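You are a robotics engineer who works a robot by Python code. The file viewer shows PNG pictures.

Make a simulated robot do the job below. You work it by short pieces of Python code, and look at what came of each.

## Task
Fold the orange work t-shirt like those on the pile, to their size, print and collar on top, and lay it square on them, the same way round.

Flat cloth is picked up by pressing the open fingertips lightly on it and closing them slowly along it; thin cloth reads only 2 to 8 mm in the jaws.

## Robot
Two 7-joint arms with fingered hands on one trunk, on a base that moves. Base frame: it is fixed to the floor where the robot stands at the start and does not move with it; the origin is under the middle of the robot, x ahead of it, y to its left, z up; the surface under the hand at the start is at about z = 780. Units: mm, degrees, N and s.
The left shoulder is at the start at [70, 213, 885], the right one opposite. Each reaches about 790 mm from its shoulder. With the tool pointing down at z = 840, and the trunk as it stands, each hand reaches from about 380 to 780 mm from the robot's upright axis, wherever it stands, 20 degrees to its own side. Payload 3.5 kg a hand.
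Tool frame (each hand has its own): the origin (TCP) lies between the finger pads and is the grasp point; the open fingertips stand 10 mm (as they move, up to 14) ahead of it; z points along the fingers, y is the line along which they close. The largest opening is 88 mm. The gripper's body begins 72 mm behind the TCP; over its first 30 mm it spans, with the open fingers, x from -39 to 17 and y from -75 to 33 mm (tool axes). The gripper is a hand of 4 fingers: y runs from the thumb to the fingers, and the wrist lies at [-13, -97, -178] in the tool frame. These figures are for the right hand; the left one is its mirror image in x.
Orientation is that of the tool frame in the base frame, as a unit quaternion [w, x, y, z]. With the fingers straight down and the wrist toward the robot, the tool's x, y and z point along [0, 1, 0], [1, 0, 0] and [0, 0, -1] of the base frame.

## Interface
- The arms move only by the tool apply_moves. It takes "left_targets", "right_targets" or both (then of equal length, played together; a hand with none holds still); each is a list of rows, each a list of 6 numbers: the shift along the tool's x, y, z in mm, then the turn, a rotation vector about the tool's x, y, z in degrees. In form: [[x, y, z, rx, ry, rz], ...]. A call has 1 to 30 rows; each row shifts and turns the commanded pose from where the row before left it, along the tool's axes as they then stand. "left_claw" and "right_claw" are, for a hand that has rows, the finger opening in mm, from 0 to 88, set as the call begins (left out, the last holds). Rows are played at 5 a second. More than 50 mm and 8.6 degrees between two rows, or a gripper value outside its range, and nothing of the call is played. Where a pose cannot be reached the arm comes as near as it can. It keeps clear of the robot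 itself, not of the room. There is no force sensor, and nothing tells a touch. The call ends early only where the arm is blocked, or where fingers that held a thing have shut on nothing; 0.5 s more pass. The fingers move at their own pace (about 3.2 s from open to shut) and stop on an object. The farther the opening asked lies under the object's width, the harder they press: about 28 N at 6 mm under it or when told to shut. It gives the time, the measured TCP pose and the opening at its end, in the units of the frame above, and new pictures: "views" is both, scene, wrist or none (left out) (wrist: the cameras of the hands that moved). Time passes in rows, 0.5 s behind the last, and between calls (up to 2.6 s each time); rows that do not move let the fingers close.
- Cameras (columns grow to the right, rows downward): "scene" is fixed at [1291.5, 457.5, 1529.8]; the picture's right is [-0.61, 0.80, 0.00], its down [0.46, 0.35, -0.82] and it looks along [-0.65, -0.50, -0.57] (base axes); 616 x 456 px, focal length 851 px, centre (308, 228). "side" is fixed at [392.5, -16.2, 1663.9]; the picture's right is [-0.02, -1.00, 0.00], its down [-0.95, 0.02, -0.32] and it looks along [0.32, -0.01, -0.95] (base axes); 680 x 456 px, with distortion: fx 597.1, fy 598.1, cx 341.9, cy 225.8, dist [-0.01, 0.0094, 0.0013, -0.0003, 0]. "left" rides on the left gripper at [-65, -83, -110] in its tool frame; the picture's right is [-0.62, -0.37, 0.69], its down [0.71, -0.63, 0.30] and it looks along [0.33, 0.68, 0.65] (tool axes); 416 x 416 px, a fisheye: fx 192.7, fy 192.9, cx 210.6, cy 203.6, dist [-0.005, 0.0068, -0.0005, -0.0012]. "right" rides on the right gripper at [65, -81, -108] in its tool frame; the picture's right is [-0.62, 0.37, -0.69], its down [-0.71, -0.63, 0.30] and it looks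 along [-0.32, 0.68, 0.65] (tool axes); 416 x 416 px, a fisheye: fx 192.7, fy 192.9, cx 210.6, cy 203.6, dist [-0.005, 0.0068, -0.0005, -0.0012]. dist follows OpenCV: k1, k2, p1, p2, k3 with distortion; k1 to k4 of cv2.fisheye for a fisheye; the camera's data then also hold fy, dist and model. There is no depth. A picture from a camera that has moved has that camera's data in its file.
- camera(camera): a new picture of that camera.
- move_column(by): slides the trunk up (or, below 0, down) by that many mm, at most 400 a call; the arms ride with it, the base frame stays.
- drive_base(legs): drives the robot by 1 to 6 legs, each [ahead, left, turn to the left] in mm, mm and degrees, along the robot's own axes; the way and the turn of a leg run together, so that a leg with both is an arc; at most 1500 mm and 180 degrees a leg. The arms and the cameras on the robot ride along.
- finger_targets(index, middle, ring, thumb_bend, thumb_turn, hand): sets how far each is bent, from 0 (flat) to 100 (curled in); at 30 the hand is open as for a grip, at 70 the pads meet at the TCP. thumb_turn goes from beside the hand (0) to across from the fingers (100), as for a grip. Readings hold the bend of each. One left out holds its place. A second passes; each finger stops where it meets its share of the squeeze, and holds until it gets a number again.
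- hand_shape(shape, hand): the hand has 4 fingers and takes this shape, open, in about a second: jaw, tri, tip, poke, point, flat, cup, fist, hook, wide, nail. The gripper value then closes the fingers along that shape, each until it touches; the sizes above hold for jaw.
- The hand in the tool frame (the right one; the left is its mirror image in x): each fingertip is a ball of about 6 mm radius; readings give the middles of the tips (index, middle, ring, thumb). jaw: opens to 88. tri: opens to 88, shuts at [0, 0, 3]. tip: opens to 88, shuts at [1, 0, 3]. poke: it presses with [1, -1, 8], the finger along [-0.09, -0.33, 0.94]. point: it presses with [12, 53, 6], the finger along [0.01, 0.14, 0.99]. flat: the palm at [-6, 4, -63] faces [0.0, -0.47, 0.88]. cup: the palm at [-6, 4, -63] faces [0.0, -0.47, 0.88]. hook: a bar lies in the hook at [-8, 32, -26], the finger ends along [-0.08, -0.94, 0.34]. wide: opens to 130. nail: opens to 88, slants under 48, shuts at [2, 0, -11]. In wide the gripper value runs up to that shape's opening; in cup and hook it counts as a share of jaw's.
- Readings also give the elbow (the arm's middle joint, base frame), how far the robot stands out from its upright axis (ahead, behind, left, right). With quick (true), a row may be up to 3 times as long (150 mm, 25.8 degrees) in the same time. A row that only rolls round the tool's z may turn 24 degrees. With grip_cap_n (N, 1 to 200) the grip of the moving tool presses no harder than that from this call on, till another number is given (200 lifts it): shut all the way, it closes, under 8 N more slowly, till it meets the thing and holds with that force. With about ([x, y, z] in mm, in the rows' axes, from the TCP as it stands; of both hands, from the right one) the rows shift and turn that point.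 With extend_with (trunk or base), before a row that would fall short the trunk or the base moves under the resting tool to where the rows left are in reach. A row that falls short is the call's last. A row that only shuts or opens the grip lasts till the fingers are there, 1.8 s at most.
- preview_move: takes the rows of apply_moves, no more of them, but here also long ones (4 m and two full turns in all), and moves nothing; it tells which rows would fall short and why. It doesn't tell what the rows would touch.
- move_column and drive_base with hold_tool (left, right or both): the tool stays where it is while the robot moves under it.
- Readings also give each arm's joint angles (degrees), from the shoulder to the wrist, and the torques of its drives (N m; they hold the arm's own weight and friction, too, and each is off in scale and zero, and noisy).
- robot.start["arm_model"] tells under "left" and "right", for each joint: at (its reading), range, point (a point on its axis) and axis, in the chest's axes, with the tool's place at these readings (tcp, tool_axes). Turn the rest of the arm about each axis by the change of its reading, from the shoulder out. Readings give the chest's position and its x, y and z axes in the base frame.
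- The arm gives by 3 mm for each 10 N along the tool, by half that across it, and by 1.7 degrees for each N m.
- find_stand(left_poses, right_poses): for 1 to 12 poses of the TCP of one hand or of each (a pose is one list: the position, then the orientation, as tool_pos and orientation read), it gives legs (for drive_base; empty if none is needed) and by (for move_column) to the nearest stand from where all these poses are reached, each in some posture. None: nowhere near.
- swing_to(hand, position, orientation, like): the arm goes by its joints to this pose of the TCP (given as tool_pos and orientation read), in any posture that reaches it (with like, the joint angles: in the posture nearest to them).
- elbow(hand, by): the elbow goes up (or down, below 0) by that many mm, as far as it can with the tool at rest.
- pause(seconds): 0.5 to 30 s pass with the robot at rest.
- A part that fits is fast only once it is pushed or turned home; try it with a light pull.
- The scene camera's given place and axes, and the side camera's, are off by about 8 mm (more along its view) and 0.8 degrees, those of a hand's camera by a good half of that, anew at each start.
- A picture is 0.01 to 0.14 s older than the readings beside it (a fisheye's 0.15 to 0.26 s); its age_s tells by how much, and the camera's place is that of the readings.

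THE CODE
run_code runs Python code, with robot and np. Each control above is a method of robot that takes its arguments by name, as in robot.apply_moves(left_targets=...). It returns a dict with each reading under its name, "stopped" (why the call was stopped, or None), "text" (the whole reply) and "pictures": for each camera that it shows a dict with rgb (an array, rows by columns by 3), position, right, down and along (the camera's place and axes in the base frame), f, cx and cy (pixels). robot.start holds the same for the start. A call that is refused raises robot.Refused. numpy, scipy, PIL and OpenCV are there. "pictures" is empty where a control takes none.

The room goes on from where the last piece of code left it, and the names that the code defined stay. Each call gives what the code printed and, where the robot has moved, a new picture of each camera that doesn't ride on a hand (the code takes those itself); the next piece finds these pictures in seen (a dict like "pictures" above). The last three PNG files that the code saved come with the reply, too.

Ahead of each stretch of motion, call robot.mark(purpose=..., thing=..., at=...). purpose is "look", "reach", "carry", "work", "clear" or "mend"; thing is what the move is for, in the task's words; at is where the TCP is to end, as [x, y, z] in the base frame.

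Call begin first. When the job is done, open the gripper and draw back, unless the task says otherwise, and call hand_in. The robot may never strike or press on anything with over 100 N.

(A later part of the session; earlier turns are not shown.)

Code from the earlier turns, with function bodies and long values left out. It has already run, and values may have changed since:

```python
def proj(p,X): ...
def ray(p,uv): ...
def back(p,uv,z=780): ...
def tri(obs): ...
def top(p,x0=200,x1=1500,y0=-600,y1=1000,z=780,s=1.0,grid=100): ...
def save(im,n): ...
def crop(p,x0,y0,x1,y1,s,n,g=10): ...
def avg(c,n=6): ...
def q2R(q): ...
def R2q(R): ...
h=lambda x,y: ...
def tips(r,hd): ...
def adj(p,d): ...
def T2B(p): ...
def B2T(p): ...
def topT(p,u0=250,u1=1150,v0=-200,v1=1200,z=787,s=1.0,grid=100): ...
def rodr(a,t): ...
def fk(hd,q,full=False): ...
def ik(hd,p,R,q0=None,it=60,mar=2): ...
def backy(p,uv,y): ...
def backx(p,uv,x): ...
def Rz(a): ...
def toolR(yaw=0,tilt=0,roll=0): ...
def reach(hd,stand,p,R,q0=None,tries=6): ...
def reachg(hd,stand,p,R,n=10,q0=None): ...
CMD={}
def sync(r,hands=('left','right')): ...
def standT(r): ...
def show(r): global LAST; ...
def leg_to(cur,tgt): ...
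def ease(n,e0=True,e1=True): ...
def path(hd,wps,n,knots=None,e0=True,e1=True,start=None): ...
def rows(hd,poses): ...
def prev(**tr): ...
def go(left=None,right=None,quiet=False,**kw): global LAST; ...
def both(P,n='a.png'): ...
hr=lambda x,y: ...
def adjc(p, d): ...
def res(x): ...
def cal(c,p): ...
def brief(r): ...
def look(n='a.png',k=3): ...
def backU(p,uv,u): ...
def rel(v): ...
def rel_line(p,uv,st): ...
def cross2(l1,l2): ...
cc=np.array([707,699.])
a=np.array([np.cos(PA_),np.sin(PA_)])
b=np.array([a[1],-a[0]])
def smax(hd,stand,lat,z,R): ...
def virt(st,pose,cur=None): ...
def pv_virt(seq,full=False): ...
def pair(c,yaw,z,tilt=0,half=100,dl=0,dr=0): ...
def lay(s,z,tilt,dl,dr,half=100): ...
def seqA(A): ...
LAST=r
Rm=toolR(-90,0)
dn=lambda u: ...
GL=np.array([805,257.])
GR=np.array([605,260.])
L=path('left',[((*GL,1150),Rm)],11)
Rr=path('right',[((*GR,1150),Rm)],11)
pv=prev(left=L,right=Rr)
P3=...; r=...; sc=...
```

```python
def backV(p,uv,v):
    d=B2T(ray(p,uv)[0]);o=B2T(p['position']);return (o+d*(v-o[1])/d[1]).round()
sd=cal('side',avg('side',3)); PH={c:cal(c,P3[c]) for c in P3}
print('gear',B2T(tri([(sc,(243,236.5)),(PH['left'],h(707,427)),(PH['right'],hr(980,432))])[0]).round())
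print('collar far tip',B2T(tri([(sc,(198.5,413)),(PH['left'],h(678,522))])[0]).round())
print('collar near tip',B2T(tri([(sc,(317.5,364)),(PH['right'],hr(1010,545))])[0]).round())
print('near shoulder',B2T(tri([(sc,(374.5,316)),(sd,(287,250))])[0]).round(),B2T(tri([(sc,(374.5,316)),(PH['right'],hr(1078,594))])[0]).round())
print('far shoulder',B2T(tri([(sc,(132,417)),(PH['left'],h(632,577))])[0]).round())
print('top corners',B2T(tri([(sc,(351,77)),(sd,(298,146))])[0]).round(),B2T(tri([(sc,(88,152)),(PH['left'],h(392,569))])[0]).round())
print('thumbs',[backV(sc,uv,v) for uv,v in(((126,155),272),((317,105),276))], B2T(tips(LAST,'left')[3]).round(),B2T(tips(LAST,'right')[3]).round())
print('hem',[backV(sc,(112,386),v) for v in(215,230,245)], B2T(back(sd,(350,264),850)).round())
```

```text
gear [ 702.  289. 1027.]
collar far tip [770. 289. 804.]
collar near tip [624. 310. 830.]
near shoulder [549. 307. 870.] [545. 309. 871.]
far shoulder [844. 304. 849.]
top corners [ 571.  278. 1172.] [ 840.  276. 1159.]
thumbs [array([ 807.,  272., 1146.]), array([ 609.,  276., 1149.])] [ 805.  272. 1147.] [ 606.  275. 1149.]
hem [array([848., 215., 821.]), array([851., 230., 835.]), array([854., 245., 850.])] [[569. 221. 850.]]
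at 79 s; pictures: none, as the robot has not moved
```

```python
stA=standT(LAST); print(stA)
def lay(s,z,tilt,dl,dr,half=100,lat=-3): return pair(cc+a*s+b*lat,77.7,z,tilt,half,dl,dr)
def carry_path(B0,n=26):
    lE,rE=[virt(B0,p) for p in lay(-90,1145,8,-15,-10)]
    c1=(lE[0]+rE[0])[:2]/2; y1=77.7+stA[2]-B0[2]
    c0=(CMD['left'][0]+CMD['right'][0])[:2]/2; d=(CMD['left'][0]-CMD['right'][0]); y0=np.degrees(np.arctan2(d[1],d[0]))-90
    L=[];Rr=[]
    for t in ease(n):
        c=c0+(c1-c0)*t**1.6+np.array([25,0])*np.sin(np.pi*t); y=y0+(y1-y0)*t
        l,r_=pair(c,y,1150+(lE[0][2]-1150)*t,8*t,100,(-90-y0)*(1-t)-15*t**2,(-90-y0)*(1-t)-10*t**2); L.append(l); Rr.append(r_)
    return L,Rr
LAYW=[(-90,1145,8,-15,-10),(20,1118,10,-15,-10),(170,985,15,-18,-13),(250,917,20,-20,-15),(300,878,23,-22,-17),(333,866,24,-22,-18)]
for B0,B1 in[((275,392,45,stA[3]),(272,392,62,150)),((275,392,41,stA[3]),(272,392,62,150)),((275,392,49,stA[3]),(272,392,62,150))]:
    L,Rr=carry_path(B0,20)
    seq=[(stA,l,r_) for l,r_ in zip(L,Rr)]+[(B0,*lay(*w)) for w in LAYW[1:3]]+[(B1,*lay(*w)) for w in LAYW[2:]]
    print(B0); pv_virt(seq)
```

```text
[239.14677692 403.01419217  -9.85       261.3       ]
(275, 392, 45, np.float64(261.29999999999995))
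left hand would fall short: row 26 (row 26: joint 2 at its end (1 is at the shoulder); short by 4.0 mm and 0.0 degrees; another posture of the arm reaches the last pose; with extend_with the robot looks for a place from which the rows are in reach)

(275, 392, 41, np.float64(261.29999999999995))
left hand would fall short: row 26 (row 26: joint 2 at its end (1 is at the shoulder); short by 4.0 mm and 0.0 degrees; another posture of the arm reaches the last pose; with extend_with the robot looks for a place from which the rows are in reach)

(275, 392, 49, np.float64(261.29999999999995))
left hand would fall short: row 26 (row 26: joint 2 at its end (1 is at the shoulder); short by 4.0 mm and 0.0 degrees; another posture of the arm reaches the last pose; with extend_with the robot looks for a place from which the rows are in reach)
at 79 s; pictures: scene, side
```

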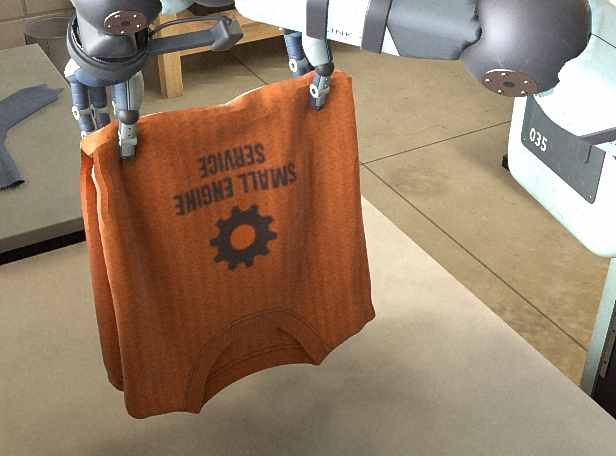

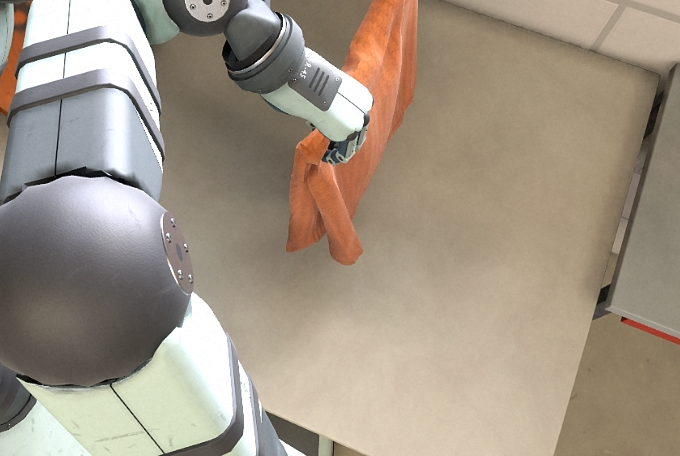

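```python
B0=(272,389,47,stA[3])
robot.mark(purpose='carry',thing='folded orange work t-shirt, onto the pile',at=T2B([*lay(333,866,24,-22,-18)[0][0]]).tolist())
L,Rr=carry_path(B0,26)
pv=prev(left=L,right=Rr)
if 'every row is in reach' in pv['text']:
    r=go(L,Rr); P3=look()
```

```text
left_targets 26 max step 17.1 5.1
right_targets 26 max step 12.3 5.2
every row is in reach
left fingertips at the last pose, as now bent (base frame): [[672.0, -9.0, 1142.0], [675.0, 4.0, 1141.0], [680.0, 17.0, 1144.0], [657.0, 2.0, 1140.0]]
right fingertips at the last pose, as now bent (base frame): [[659.0, -198.0, 1143.0], [656.0, -212.0, 1143.0], [654.0, -227.0, 1145.0], [644.0, -199.0, 1141.0]]
t 85.5 stopped None stand [239.1 403.   -9.9 261. ]
  left [ 614.3  270.4 1144.4] err [-1.5 -2.1 -0.6] [ 0.3  0.  -0.2] open 0.0 bend [71.0, 71.0, 71.0, 61.0, 100.0] 
     q [160.9, -12.4, 75.4, 101.3, 75.6, -26.0, 31.5] tq [6.83, 7.77, 1.2, -3.75, 0.54, 0.52, 0.07]
  right [ 686.3   84.5 1145. ] err [-0.7 -1.2  0. ] [ 0.1  0.2 -0.1] open 0.0 bend [72.0, 72.0, 72.0, 59.0, 100.0] 
     q [157.2, 55.1, 50.5, 113.4, 55.1, -13.0, -48.3] tq [8.27, -6.04, 4.89, -4.01, -0.94, 0.48, 0.01]
at 86 s; pictures: scene, side, a.png
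```

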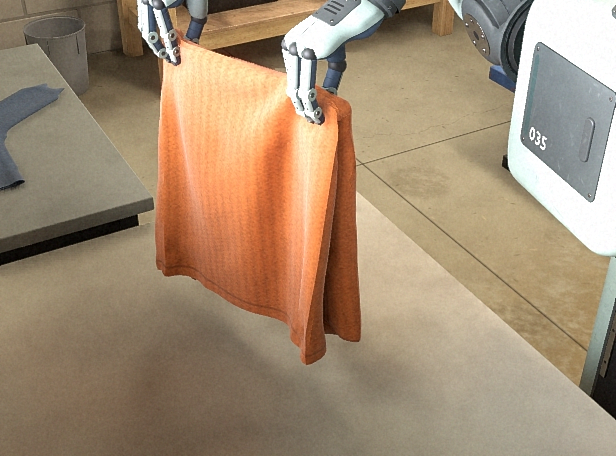

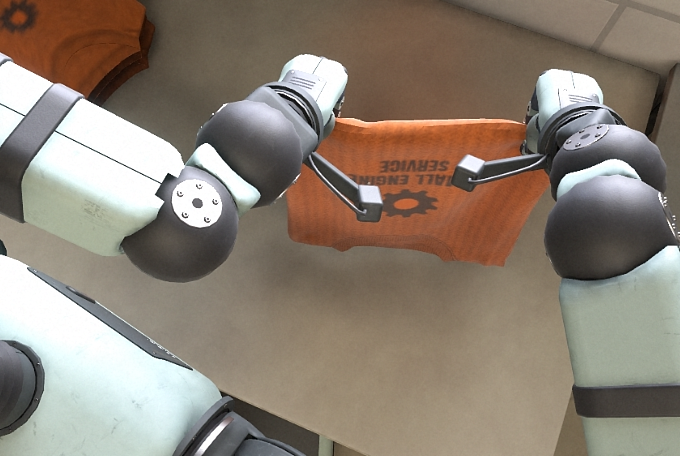

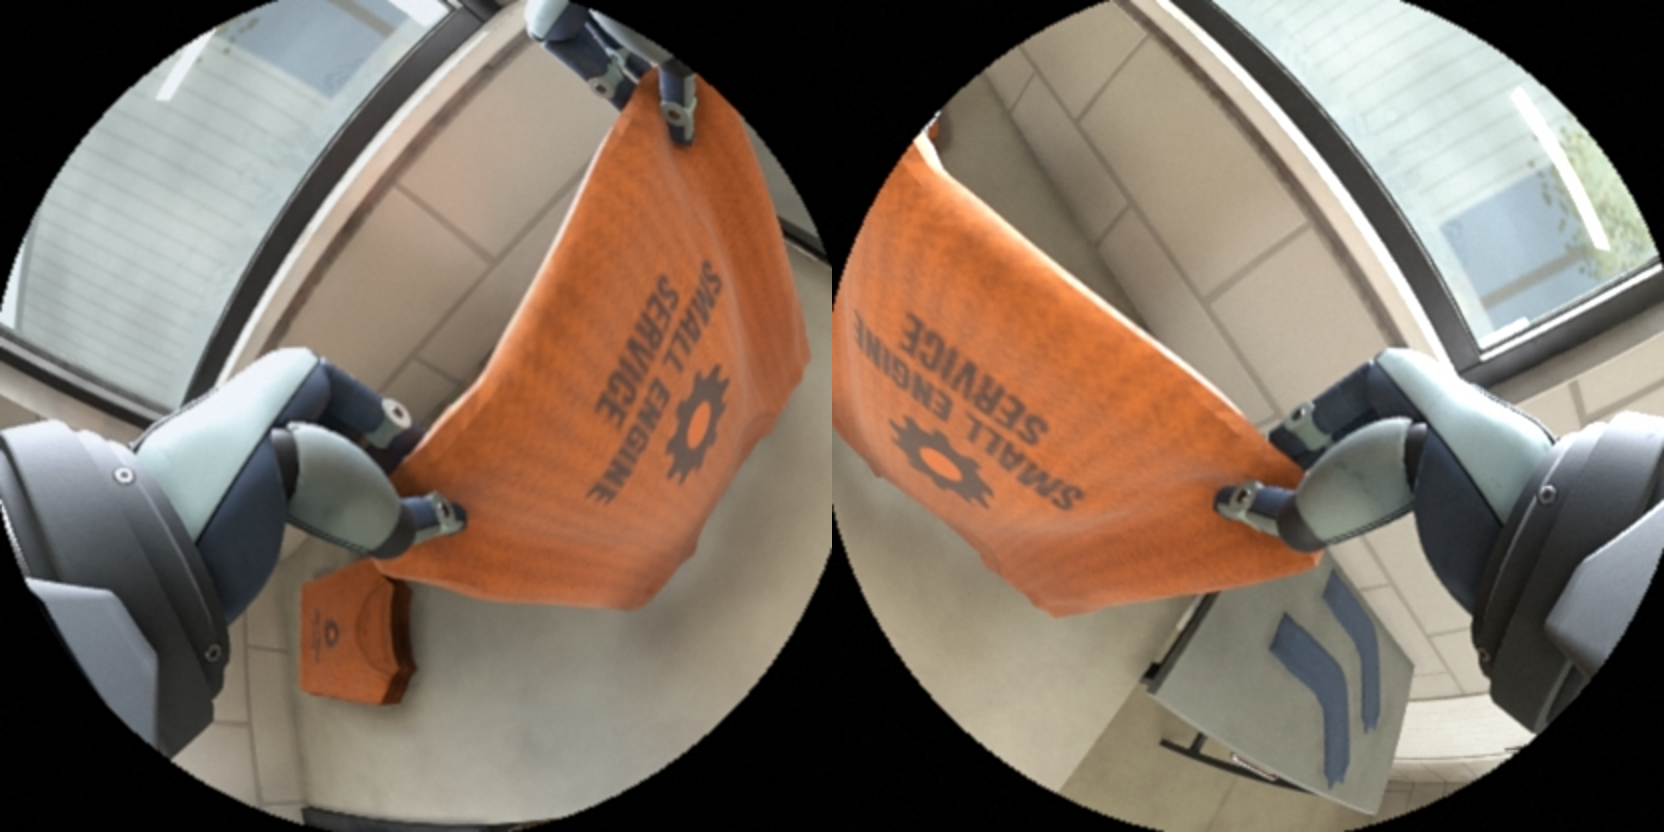

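```python
lg=leg_to(standT(LAST),B0[:3]); print(lg)
r=robot.drive_base(legs=[lg]); sync(r); show(r)
for hd,p in zip(('left','right'),lay(-90,1145,8,-15,-10)): print(hd,np.round(p[0],1))
P3=look()
```

```text
[27.804254736696414, -24.752351566389994, 56.85]
t 89.1 stopped None stand [269.9 383.7  48.6 261. ]
  left [ 581.   637.1 1145.2] err [0. 0. 0.] [0. 0. 0.] open 0.0 bend [72.0, 71.0, 71.0, 61.0, 100.0] 
     q [161.0, -12.3, 75.4, 101.3, 75.7, -26.1, 31.5] tq [6.05, 7.93, 0.53, -3.88, 0.53, 0.47, 0.0]
  right [ 777.2  599.2 1145.2] err [0. 0. 0.] [0. 0. 0.] open 0.0 bend [72.0, 72.0, 72.0, 59.0, 99.0] 
     q [157.3, 55.2, 50.5, 113.4, 55.2, -13.0, -48.3] tq [8.37, -6.58, 4.62, -4.42, -0.9, 0.55, 0.04]
left [ 587.2  633.  1145. ]
right [ 782.6  590.4 1145. ]
at 90 s; pictures: scene, side, a.png
```

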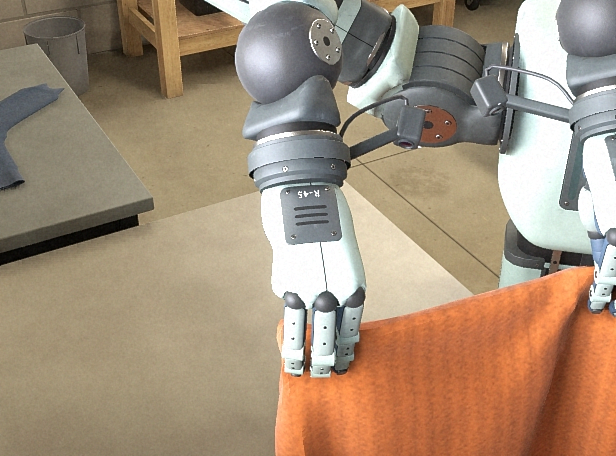

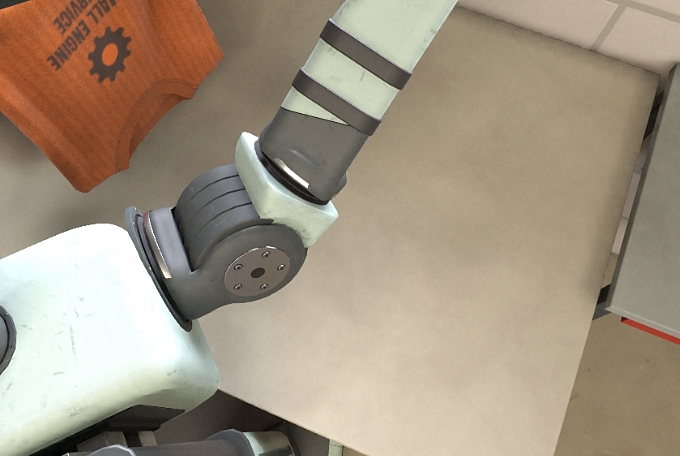

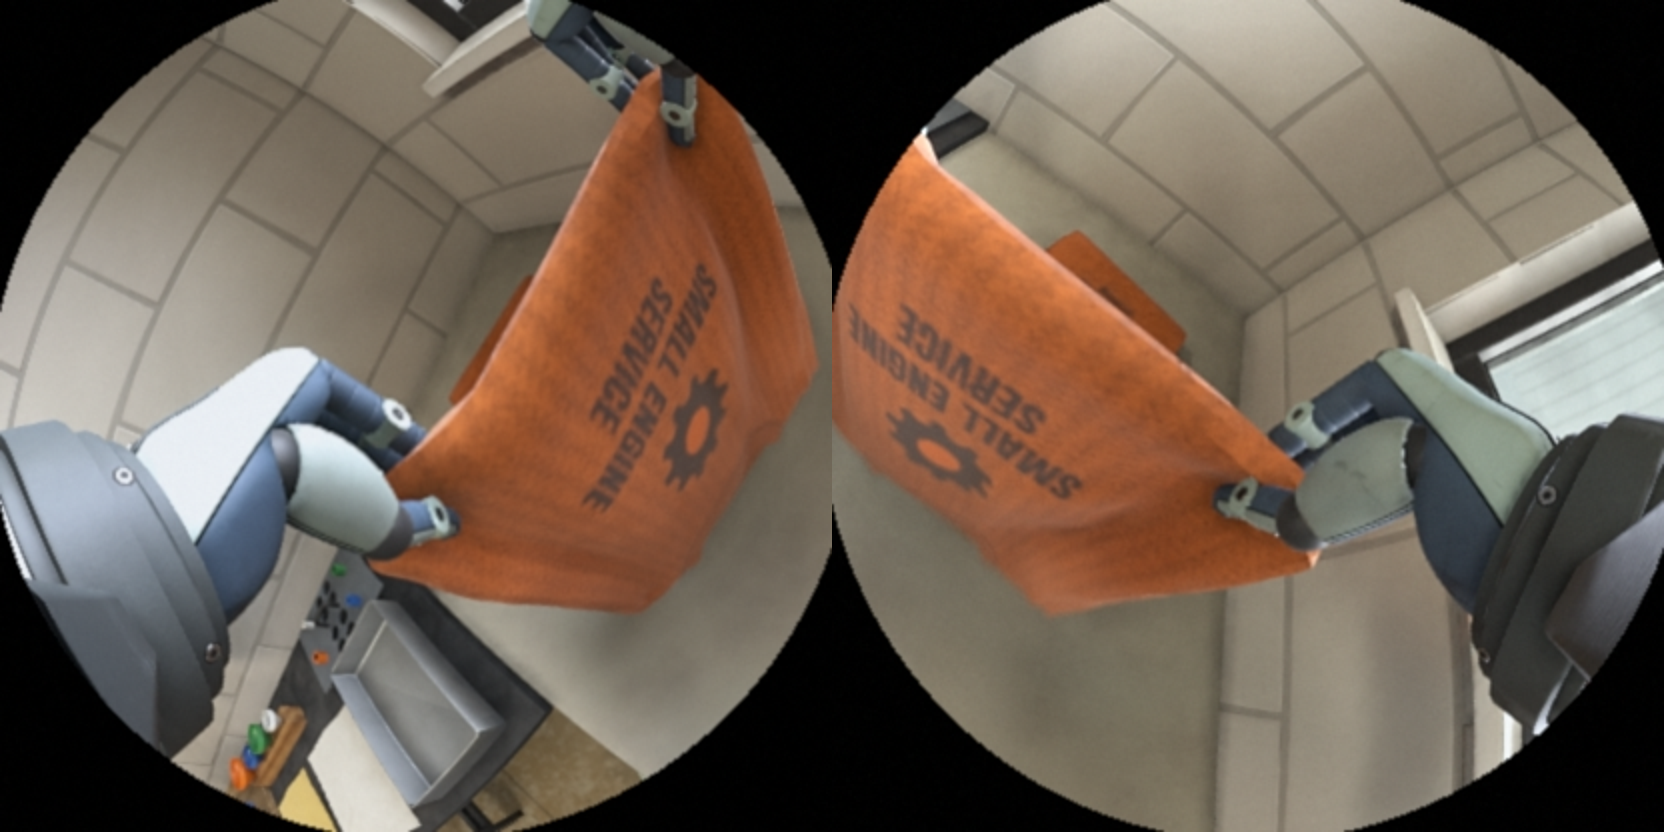

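```python
print(LAST['left_fingertips'],LAST['right_fingertips'])
PB={c:cal(c,avg(c,4)) for c in('left','right','scene','side')}
print('scene tips R',proj(PB['scene'],tips(LAST,'right')).round(1),'L',proj(PB['scene'],tips(LAST,'left')).round(1))
print('pile fold corners by right cam',B2T(back(PB['right'],[hr(1078,231),hr(1187,335)],826)).round(),' left cam',B2T(back(PB['left'],[h(451,397),h(528,275)],826)).round())
sd=PB['side']
print('gear',B2T(tri([(sd,(109.5,55.5)),(PB['left'],h(695,427)),(PB['right'],hr(940,457))])[0]).round())
def sl(p): return np.round([(np.asarray(p)[...,:2]-cc)@a,(np.asarray(p)[...,:2]-cc)@b],0).T
print('collar tips',sl(B2T(back(sd,[(127,168),(193,97)],815))),'shoulders',sl(B2T(back(sd,[(84,192),(225,55)],850))))
crop(PB['scene'],250,280,400,420,6,'b.png')
save(np.hstack([topT(PB[c],300,1150,700,1300,z=826,grid=50) for c in('left','right')]),'c.png')
```

```text
[[-5.6, -2.7, 1.9], [9.6, 0.7, 3.8], [23.7, 2.7, 1.2], [10.1, -16.7, 2.4]] [[5.3, -1.7, 1.7], [-9.8, -1.8, 2.6], [-24.1, -1.4, 0.6], [3.4, -16.3, 2.6]]
scene tips R [[345.1 363.7]
 [322.3 367.1]
 [300.5 367.2]
 [338.5 352.3]] L [[592.7 301.7]
 [615.1 305.6]
 [636.3 303.1]
 [607.2 291.2]]
pile fold corners by right cam [[ 660. 1093.  826.]
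 [ 927. 1034.  826.]]  left cam [[ 664. 1079.  826.]
 [ 926. 1023.  826.]]
gear [ 665.  597. 1008.]
collar tips [[-120.  -97.]
 [-123.   59.]] shoulders [[-114. -167.]
 [-137.  136.]]
at 91 s; pictures: b.png, c.png
```

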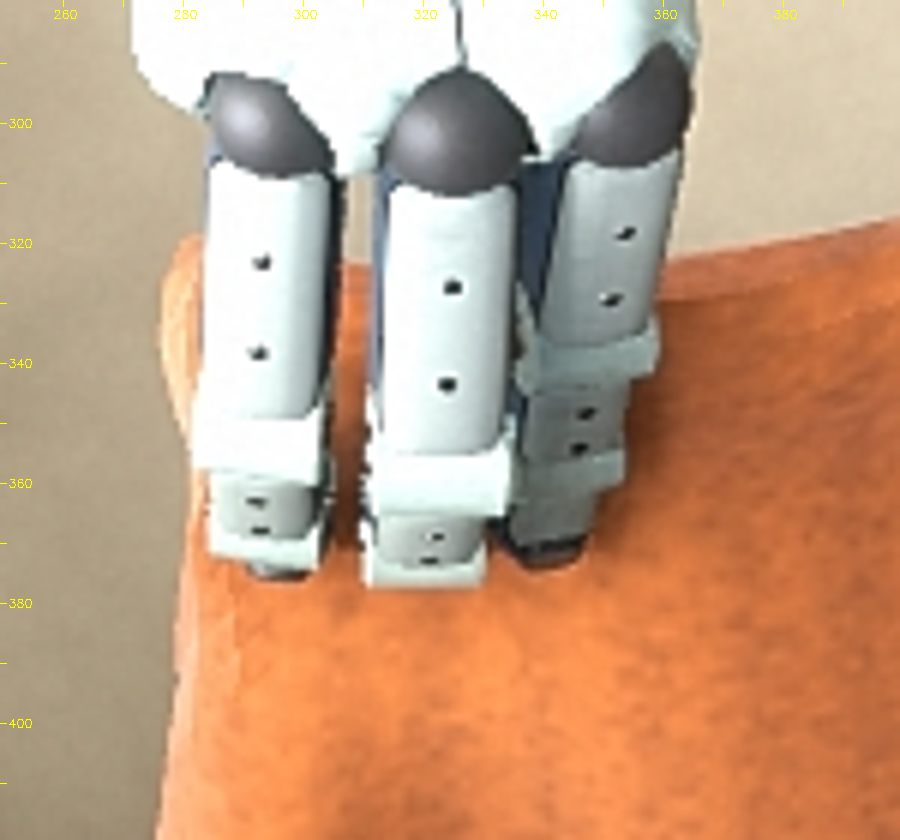

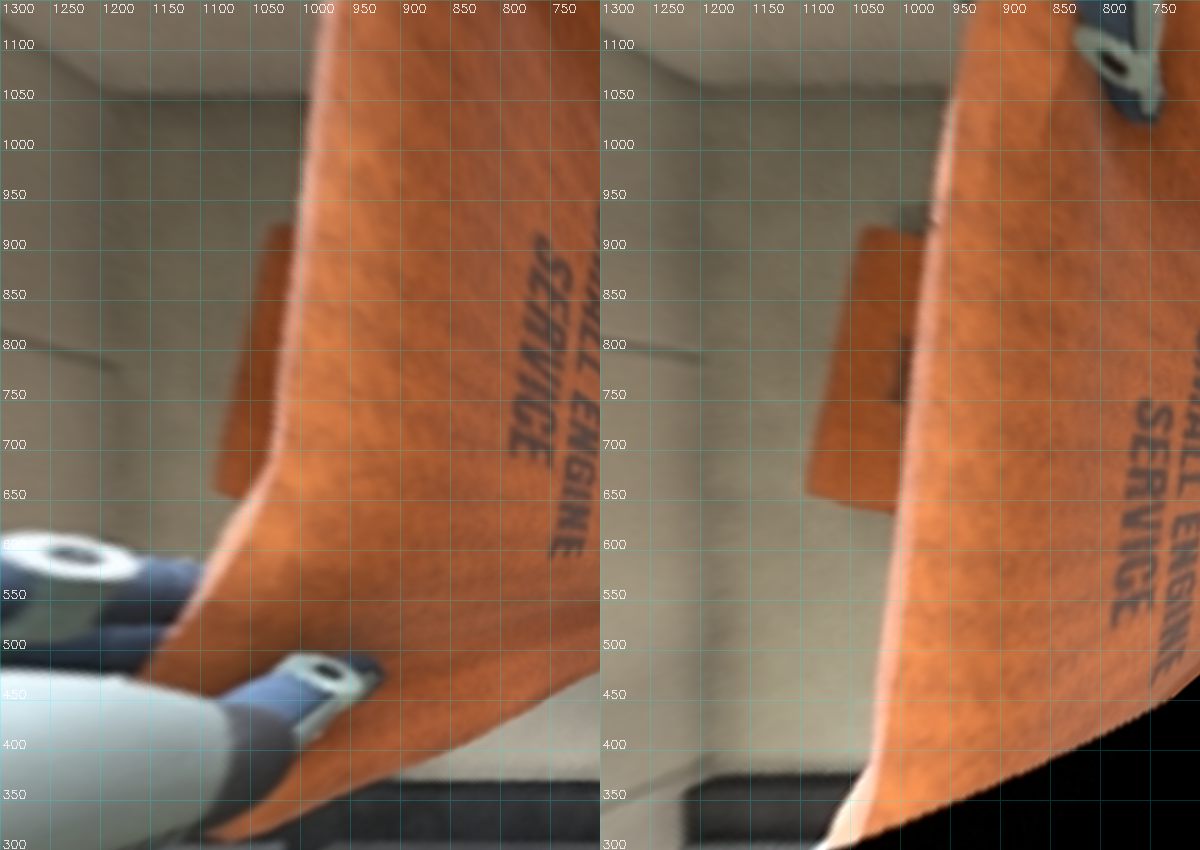

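```python
LAT=9
W=[lay(*w,lat=LAT) for w in[(-30,1137,9,-13,-10),(25,1116,10,-13,-10),(170,990,14,-15,-12)]]
L=path('left',[w[0] for w in W],18); Rr=path('right',[w[1] for w in W],18)
pv=prev(left=L,right=Rr)
if 'every row is in reach' in pv['text']:
    r=go(L,Rr); print(r['left_fingertips'],r['right_fingertips']); P3=look()
    sd=cal('side',avg('side',3)); crop(sd,0,0,240,200,5,'b.png')
```

```text
left_targets 18 max step 22.4 0.5
right_targets 18 max step 22.1 0.5
every row is in reach
left fingertips at the last pose, as now bent (base frame): [[961.0, 535.0, 987.0], [955.0, 549.0, 986.0], [947.0, 561.0, 989.0], [941.0, 539.0, 984.0]]
right fingertips at the last pose, as now bent (base frame): [[1116.0, 424.0, 987.0], [1125.0, 413.0, 986.0], [1135.0, 402.0, 989.0], [1107.0, 413.0, 984.0]]
t 94.7 stopped None stand [270.  383.8  48.6 261.2]
  left [655.  885.5 989.3] err [ 0.7  1.  -0.7] [ 0.   0.  -0.1] open 0.0 bend [72.0, 71.0, 71.0, 61.0, 100.0] 
     q [128.2, -8.1, 39.4, 85.2, 51.4, 7.4, 15.6] tq [14.57, 3.6, 1.56, -3.28, 0.32, 0.59, 0.04]
  right [850.  842.9 989.7] err [ 0.3  1.1 -0.3] [-0.1  0.2  0.3] open 0.0 bend [72.0, 72.0, 72.0, 59.0, 99.0] 
     q [111.8, 20.0, 50.9, 64.6, 25.5, -2.5, -50.3] tq [16.82, 0.01, 3.44, -4.59, -1.06, 0.51, 0.05]
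[[-5.6, -2.7, 1.9], [9.6, 0.7, 3.8], [23.7, 2.7, 1.2], [9.6, -15.6, 1.0]] [[5.3, -1.7, 1.7], [-9.8, -1.8, 2.6], [-24.1, -1.4, 0.6], [3.4, -16.3, 2.6]]
at 95 s; pictures: scene, side, a.png, b.png
```

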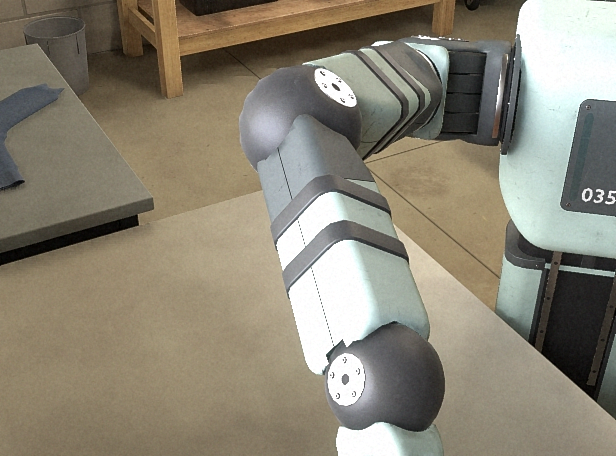

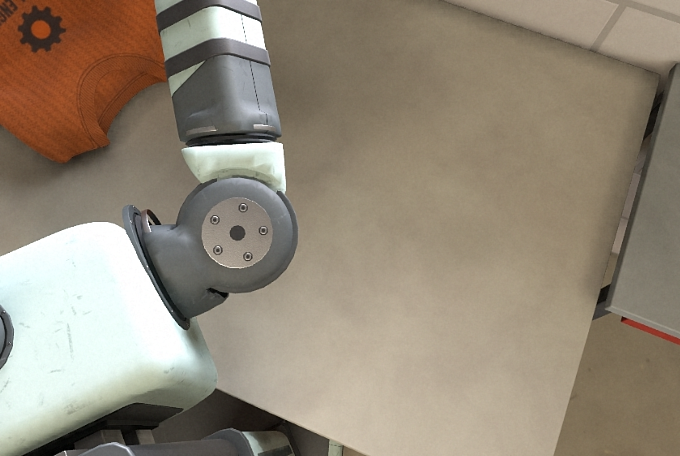

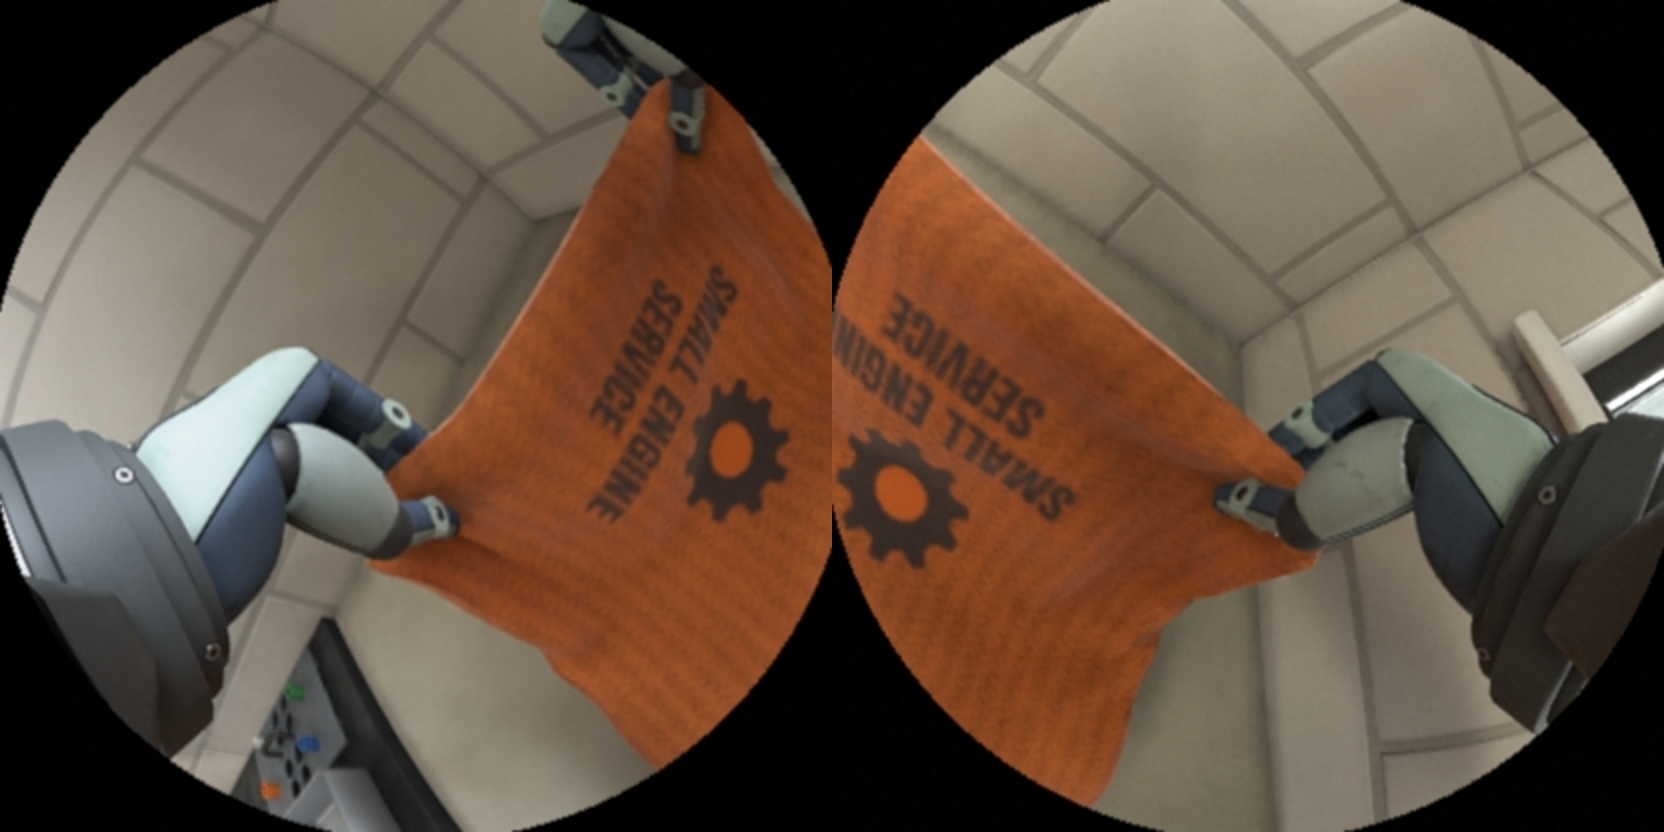

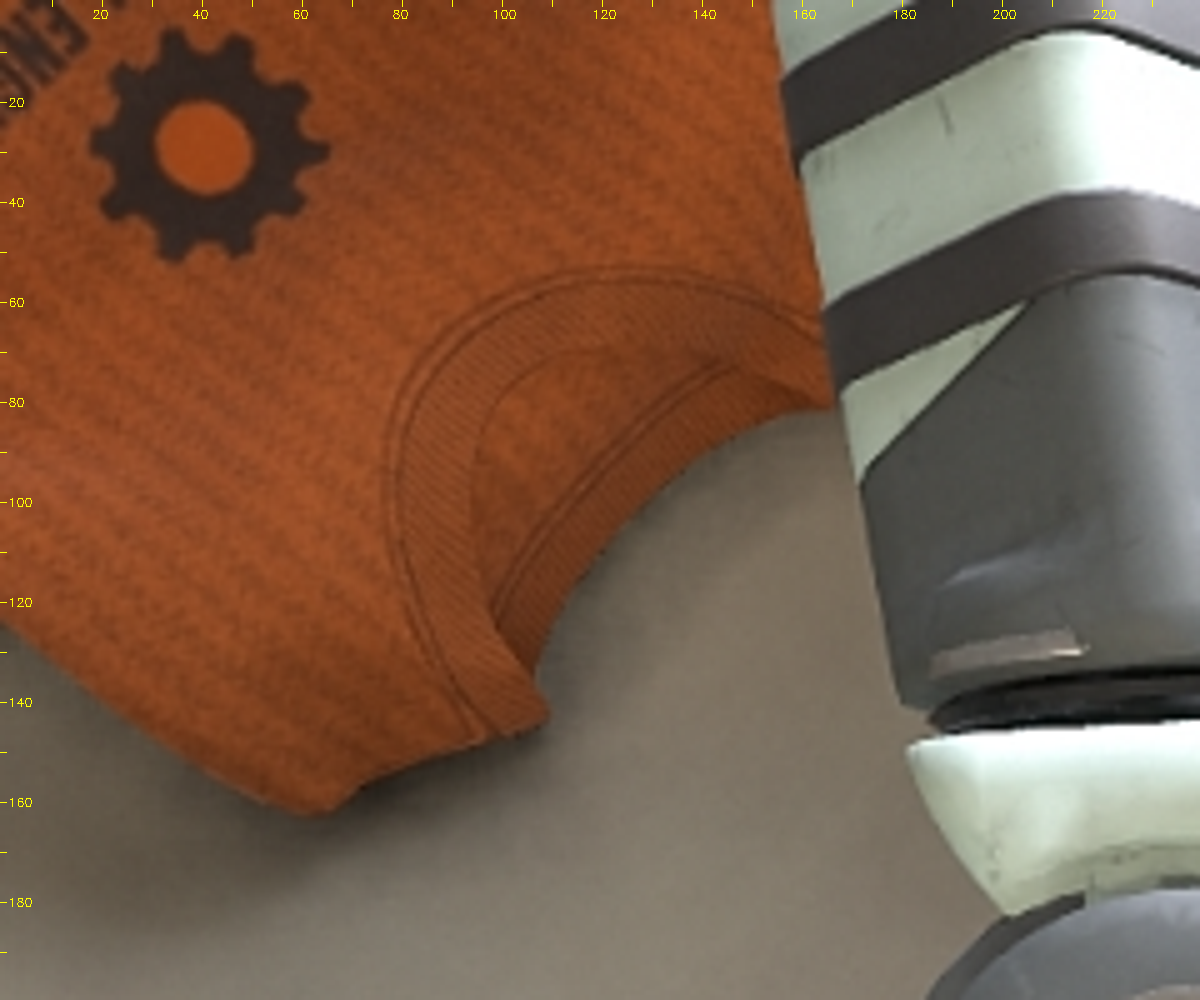

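```python
PH={c:cal(c,P3[c]) for c in P3}
g=B2T(tri([(sd,(41,29)),(PH['left'],h(732,450)),(PH['right'],hr(901,492))])[0]); print('gear',g.round(),sl(g))
for z in(830,850): print(z,'collar tips',sl(B2T(back(sd,[(109,143),(168,81)],z))),'near shoulder',sl(B2T(back(sd,[(62,163),(0,125)],z))))
for B1 in[(274,391,60,150),(274,391,61.5,150),(272,390,63,150),(274,391,61.5,120)]:
    seq=[(B1,CMD['left'],CMD['right'])]+[(B1,*lay(*w,lat=LAT)) for w in[(250,925,19,-19,-15),(300,888,23,-22,-17),(320,878,24,-22,-18),(330,875,24,-22,-18),(340,875,25,-22,-18)]]
    print(B1); pv_virt(seq)
```

```text
gear [732. 823. 866.] [126.  -2.]
830 collar tips [[-77. -83.]
 [-80.  54.]] near shoulder [[ -41. -150.]
 [  84. -158.]]
850 collar tips [[-90. -87.]
 [-93.  47.]] near shoulder [[ -55. -152.]
 [  68. -159.]]
(274, 391, 60, 150)
right hand would fall short: row 5, 6 (row 5: the arm is stretched; short by 8.0 mm and 0.0 degrees; no clear posture reaches the last pose from here; it does with the base 100.0 mm ahead and 0.0 to the left; with extend_with the robot looks for a place from which the rows are in reach)

(274, 391, 61.5, 150)
left hand would fall short: row 5, 6 (row 5: joint 2 at its end (1 is at the shoulder); short by 5.0 mm and 0.0 degrees; another posture of the arm reaches the last pose; with extend_with the robot looks for a place from which the rows are in reach)
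right hand would fall short: row 6 (row 6: the arm is stretched; short by 9.0 mm and 1.0 degrees; no clear posture reaches the last pose from here; it does with the base 100.0 mm ahead and 0.0 to the left; with extend_with the robot looks for a place from which the rows are in reach)

(272, 390, 63, 150)
left hand would fall short: row 5, 6 (row 5: the arm is stretched; short by 7.0 mm and 0.0 degrees; no clear posture reaches the last pose from here; it does with the base 100.0 mm ahead and 0.0 to the left; with extend_with the robot looks for a place from which the rows are in reach)
right hand would fall short: row 6 (row 6: the arm is stretched; short by 6.0 mm and 1.0 degrees; no clear posture reaches the last pose from here; it does with the base 100.0 mm ahead and 0.0 to the left; with extend_with the robot looks for a place from which the rows are in reach)

(274, 391, 61.5, 120)
left hand would fall short: row 5, 6 (row 5: joint 2 at its end (1 is at the shoulder); short by 4.0 mm and 0.0 degrees; another posture of the arm reaches the last pose; with extend_with the robot looks for a place from which the rows are in reach)
right hand would fall short: row 6 (row 6: the arm is stretched; short by 9.0 mm and 1.0 degrees; no clear posture reaches the last pose from here; it does with the base 100.0 mm ahead and 0.0 to the left; with extend_with the robot looks for a place from which the rows are in reach)
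at 95 s; pictures: scene, side
```

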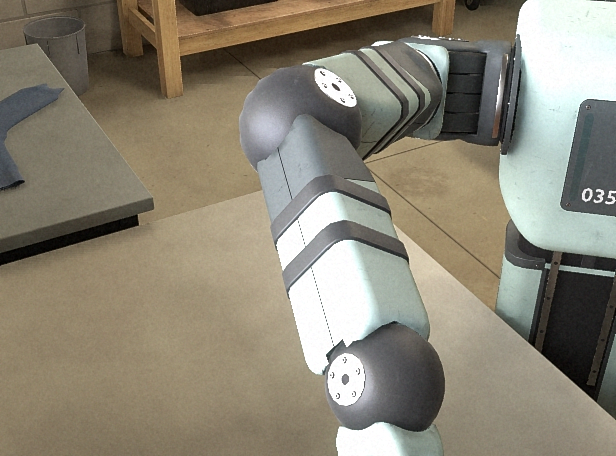

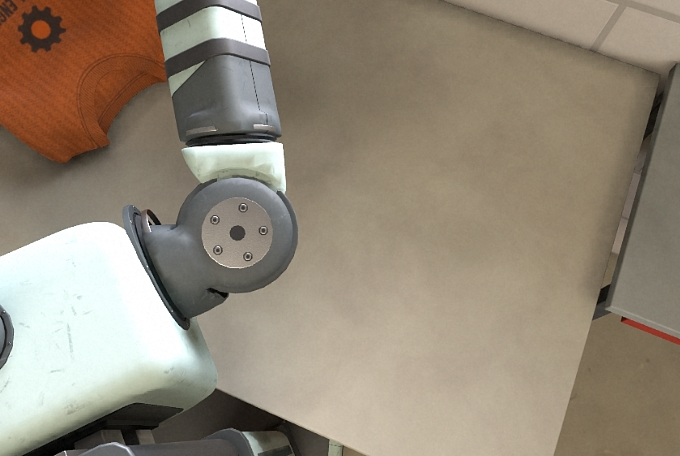

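```python
lg=leg_to(standT(LAST),(274,391,61)); print(lg)
r=robot.drive_base(legs=[lg],hold_tool='both'); show(r); print(r['text'][:300])
if not r['stopped']:
    r=robot.move_column(by=-115,hold_tool='both'); show(r)
sync(r); print(r['left_fingertips'],r['right_fingertips']); P3=look()
```

```text
[8.22063807088963, 0.9296745605710038, 12.450000000000003]
t 96.7 stopped None stand [277.  393.8  57.2 261. ]
  left [656.3 885.6 988.7] err [ 2.   1.1 -1.3] [-0.2 -0.2  0.1] open 0.0 bend [72.0, 71.0, 70.0, 61.0, 100.0] 
     q [125.9, -18.3, 42.4, 74.8, 49.4, 3.2, 11.8] tq [14.17, 4.85, 1.43, -3.5, 0.34, 0.63, 0.09]
  right [851.4 842.1 988.7] err [ 1.7  0.2 -1.3] [-0.2  0.1  0. ] open 0.0 bend [72.0, 72.0, 72.0, 59.0, 99.0] 
     q [118.9, 35.6, 45.6, 79.7, 26.5, 4.3, -49.2] tq [16.27, -2.32, 4.34, -3.27, -0.87, 0.57, 0.05]
time_s: 96.7
left_tool_pos: [961.2, 539.6, 988.7]
left_orientation: [0.055, 0.43, 0.895, 0.108]
left_opening: 0.0
left_shape: jaw
left_bend: [72.0, 71.0, 70.0, 61.0, 100.0]
left_fingertips: [[-5.6, -2.7, 1.9], [9.6, 0.7, 3.8], [23.7, 2.7, 1.2], [9.6, -15.6, 1.0]]
left_joint angles: [125.9, -18.3, 42
t 98.8 stopped None stand [277.  393.8  57.2 178.7]
  left [656.4 885.  990. ] err [2.1 0.5 0. ] [-0.2 -0.2  0.1] open 0.0 bend [72.0, 71.0, 70.0, 61.0, 100.0] 
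     q [134.6, -16.6, 45.6, 71.7, 51.5, -6.5, 6.5] tq [13.21, 5.08, 1.06, -4.09, 0.14, 0.67, 0.09]
  right [851.2 841.6 989.9] err [ 1.5 -0.3 -0.1] [-0.2  0.1  0. ] open 0.0 bend [72.0, 72.0, 72.0, 59.0, 99.0] 
     q [127.3, 33.8, 47.6, 76.1, 34.3, -4.1, -48.8] tq [15.29, -2.79, 3.99, -4.15, -1.01, 0.65, 0.07]
[[-5.6, -2.7, 1.9], [9.6, 0.7, 3.8], [23.7, 2.7, 1.2], [9.6, -15.6, 1.0]] [[5.3, -1.7, 1.7], [-9.8, -1.8, 2.6], [-24.1, -1.4, 0.6], [3.4, -16.3, 2.6]]
at 99 s; pictures: scene, side, a.png
```

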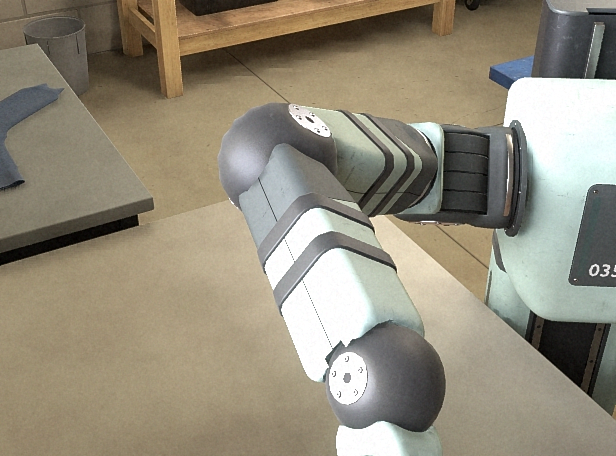

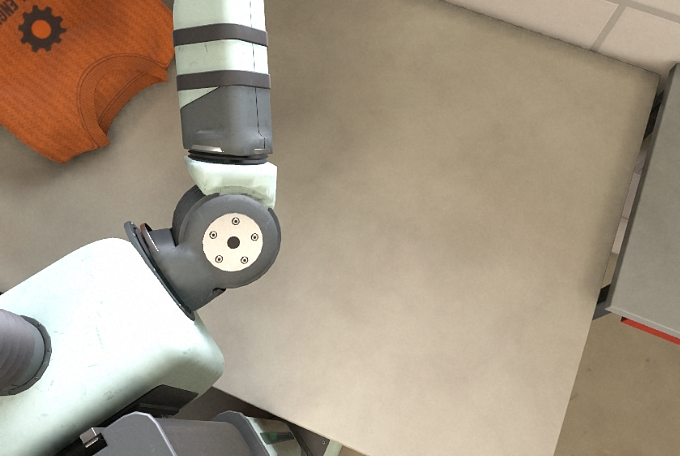

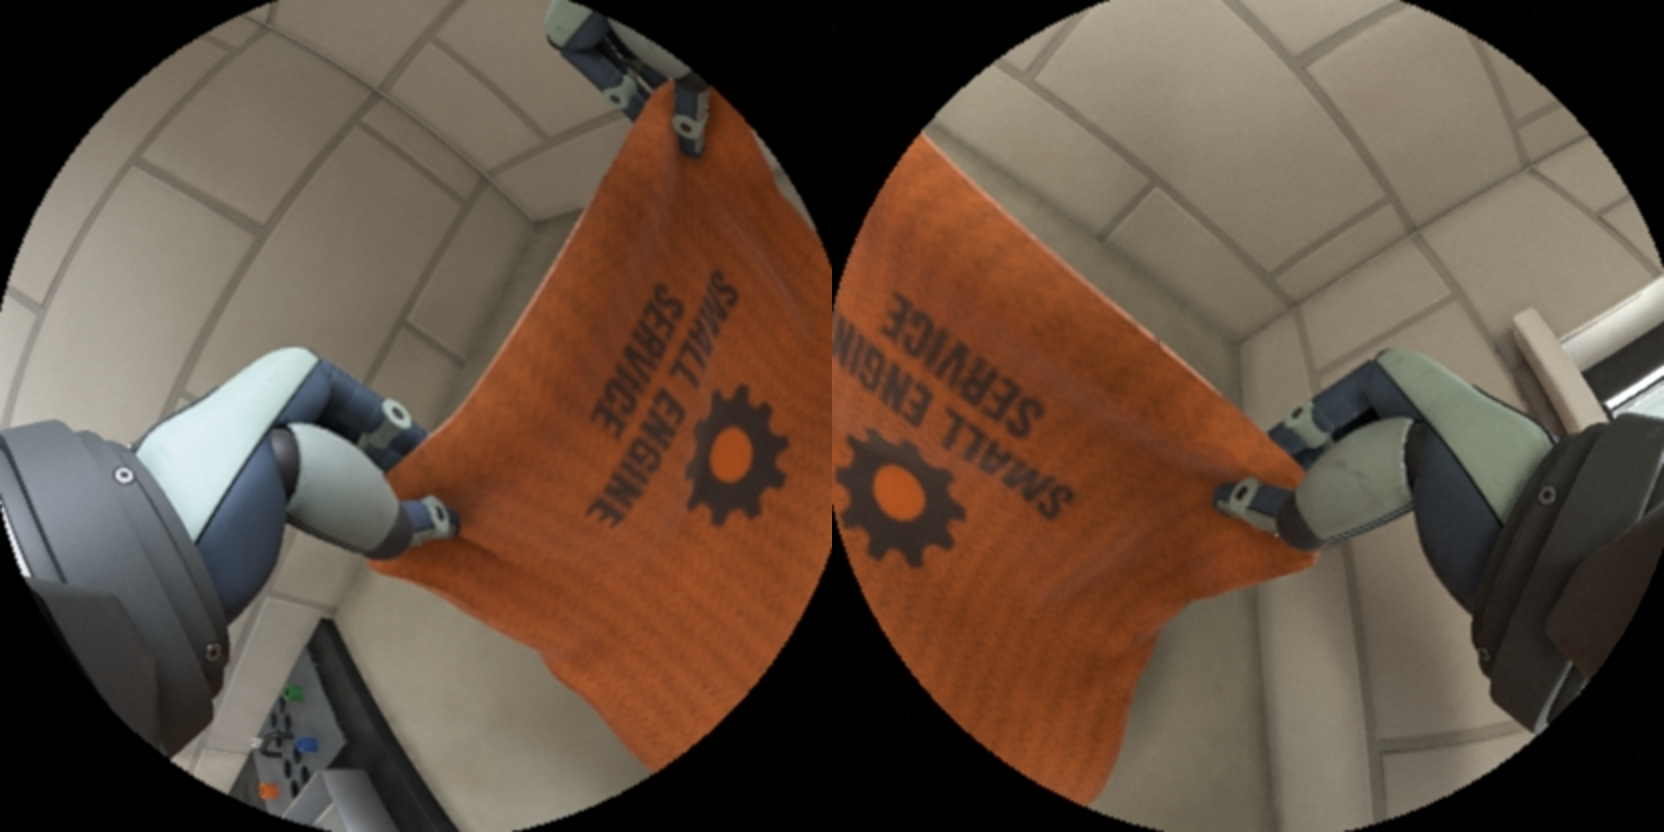

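```python
print(LAST['text'][-500:])
st=standT(LAST); LAT=12
for tl,dl,dr in[(24,-22,-18),(29,-24,-20),(33,-24,-20)]:
    seq=[(st,*lay(*w,lat=LAT)) for w in[(250,925,tl-7,-19,-15),(300,890,tl-2,dl,dr),(315,884,tl,dl,dr),(325,882,tl,dl,dr),(335,880,tl,dl,dr)]]
    print(tl); pv_virt(seq)
```

```text
[5.3, -1.7, 1.7], [-9.8, -1.8, 2.6], [-24.1, -1.4, 0.6], [3.4, -16.3, 2.6]]
right_joint angles: [127.3, 33.8, 47.6, 76.1, 34.3, -4.1, -48.8]
right_joint torques: [15.29, -2.79, 3.99, -4.15, -1.01, 0.65, 0.07]
right_elbow: [848.0, 101.0, 1203.8]
trunk travel left (down, up): [-627.0, 213.0]
robot x, y, heading: [413.9, 246.0, 33.1]
stands out: [720.0, 260.0, 280.0, 440.0]
chest position: [416.6, 246.5, 1063.7]
chest axes: [[0.8378, 0.546, -0.0038], [-0.546, 0.8378, 0.0015], [0.0041, 0.0008, 1.0]]
24
right hand would fall short: row 3, 4, 5 (row 3: the arm is stretched; short by 7.0 mm and 1.0 degrees; no clear posture reaches the last pose from here; it does with the base 100.0 mm ahead and 0.0 to the left; with extend_with the robot looks for a place from which the rows are in reach)

29
right hand would fall short: row 4, 5 (row 4: the arm is stretched; short by 6.0 mm and 0.0 degrees; no clear posture reaches the last pose from here; it does with the base 100.0 mm ahead and 0.0 to the left; with extend_with the robot looks for a place from which the rows are in reach)

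33
right hand would fall short: row 5 (row 5: the arm is stretched; short by 11.0 mm and 0.0 degrees; no clear posture reaches the last pose from here; it does with the base 100.0 mm ahead and 0.0 to the left; with extend_with the robot looks for a place from which the rows are in reach)
at 99 s; pictures: scene, side
```

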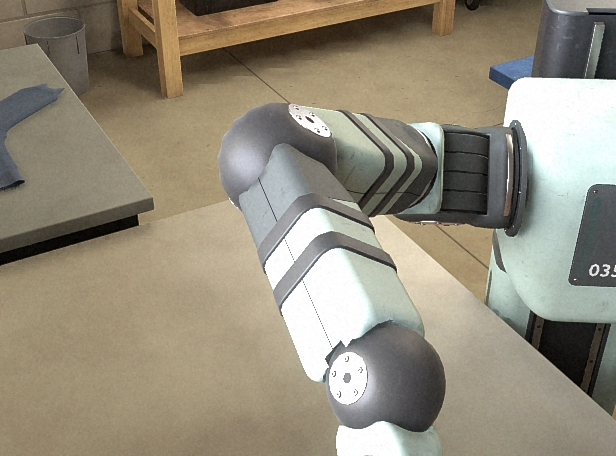

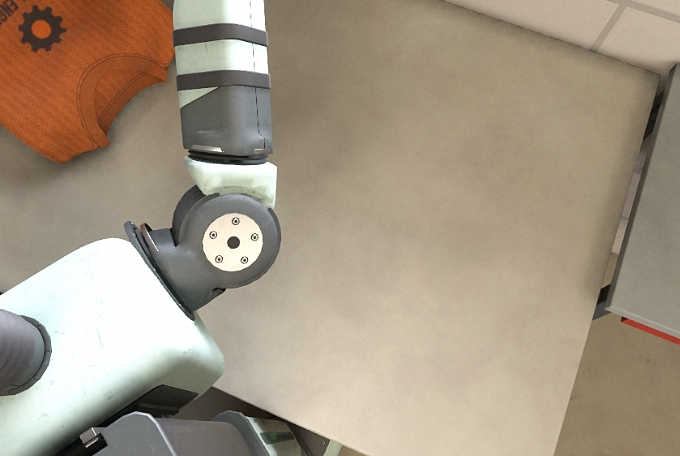

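```python
st2=st.copy(); st2[3]-=48
for tl,dl,dr in[(29,-22,-18),(32,-22,-18),(32,-22,-22)]:
    seq=[(st,*lay(*w,lat=LAT)) for w in[(240,955,20,-18,-15),(295,930,tl-3,dl,dr)]]+[(st2,*lay(*w,lat=LAT)) for w in[(315,882,tl,dl,dr),(325,882,tl,dl,dr),(330,880,tl,dl,dr),(335,880,tl,dl,dr)]]
    print(tl); pv_virt(seq)
```

```text
29
right hand would fall short: row 5, 6 (row 5: the arm is stretched; short by 7.0 mm and 0.0 degrees; no clear posture reaches the last pose from here; it does with the base 100.0 mm ahead and 0.0 to the left; with extend_with the robot looks for a place from which the rows are in reach)

32
right hand would fall short: row 6 (row 6: the arm is stretched; short by 6.0 mm and 0.0 degrees; no clear posture reaches the last pose from here; it does with the base 100.0 mm ahead and 0.0 to the left; with extend_with the robot looks for a place from which the rows are in reach)

32
right hand would fall short: row 6 (row 6: the arm is stretched; short by 7.0 mm and 0.0 degrees; no clear posture reaches the last pose from here; it does with the base 100.0 mm ahead and 0.0 to the left; with extend_with the robot looks for a place from which the rows are in reach)
at 99 s; pictures: scene, side
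```

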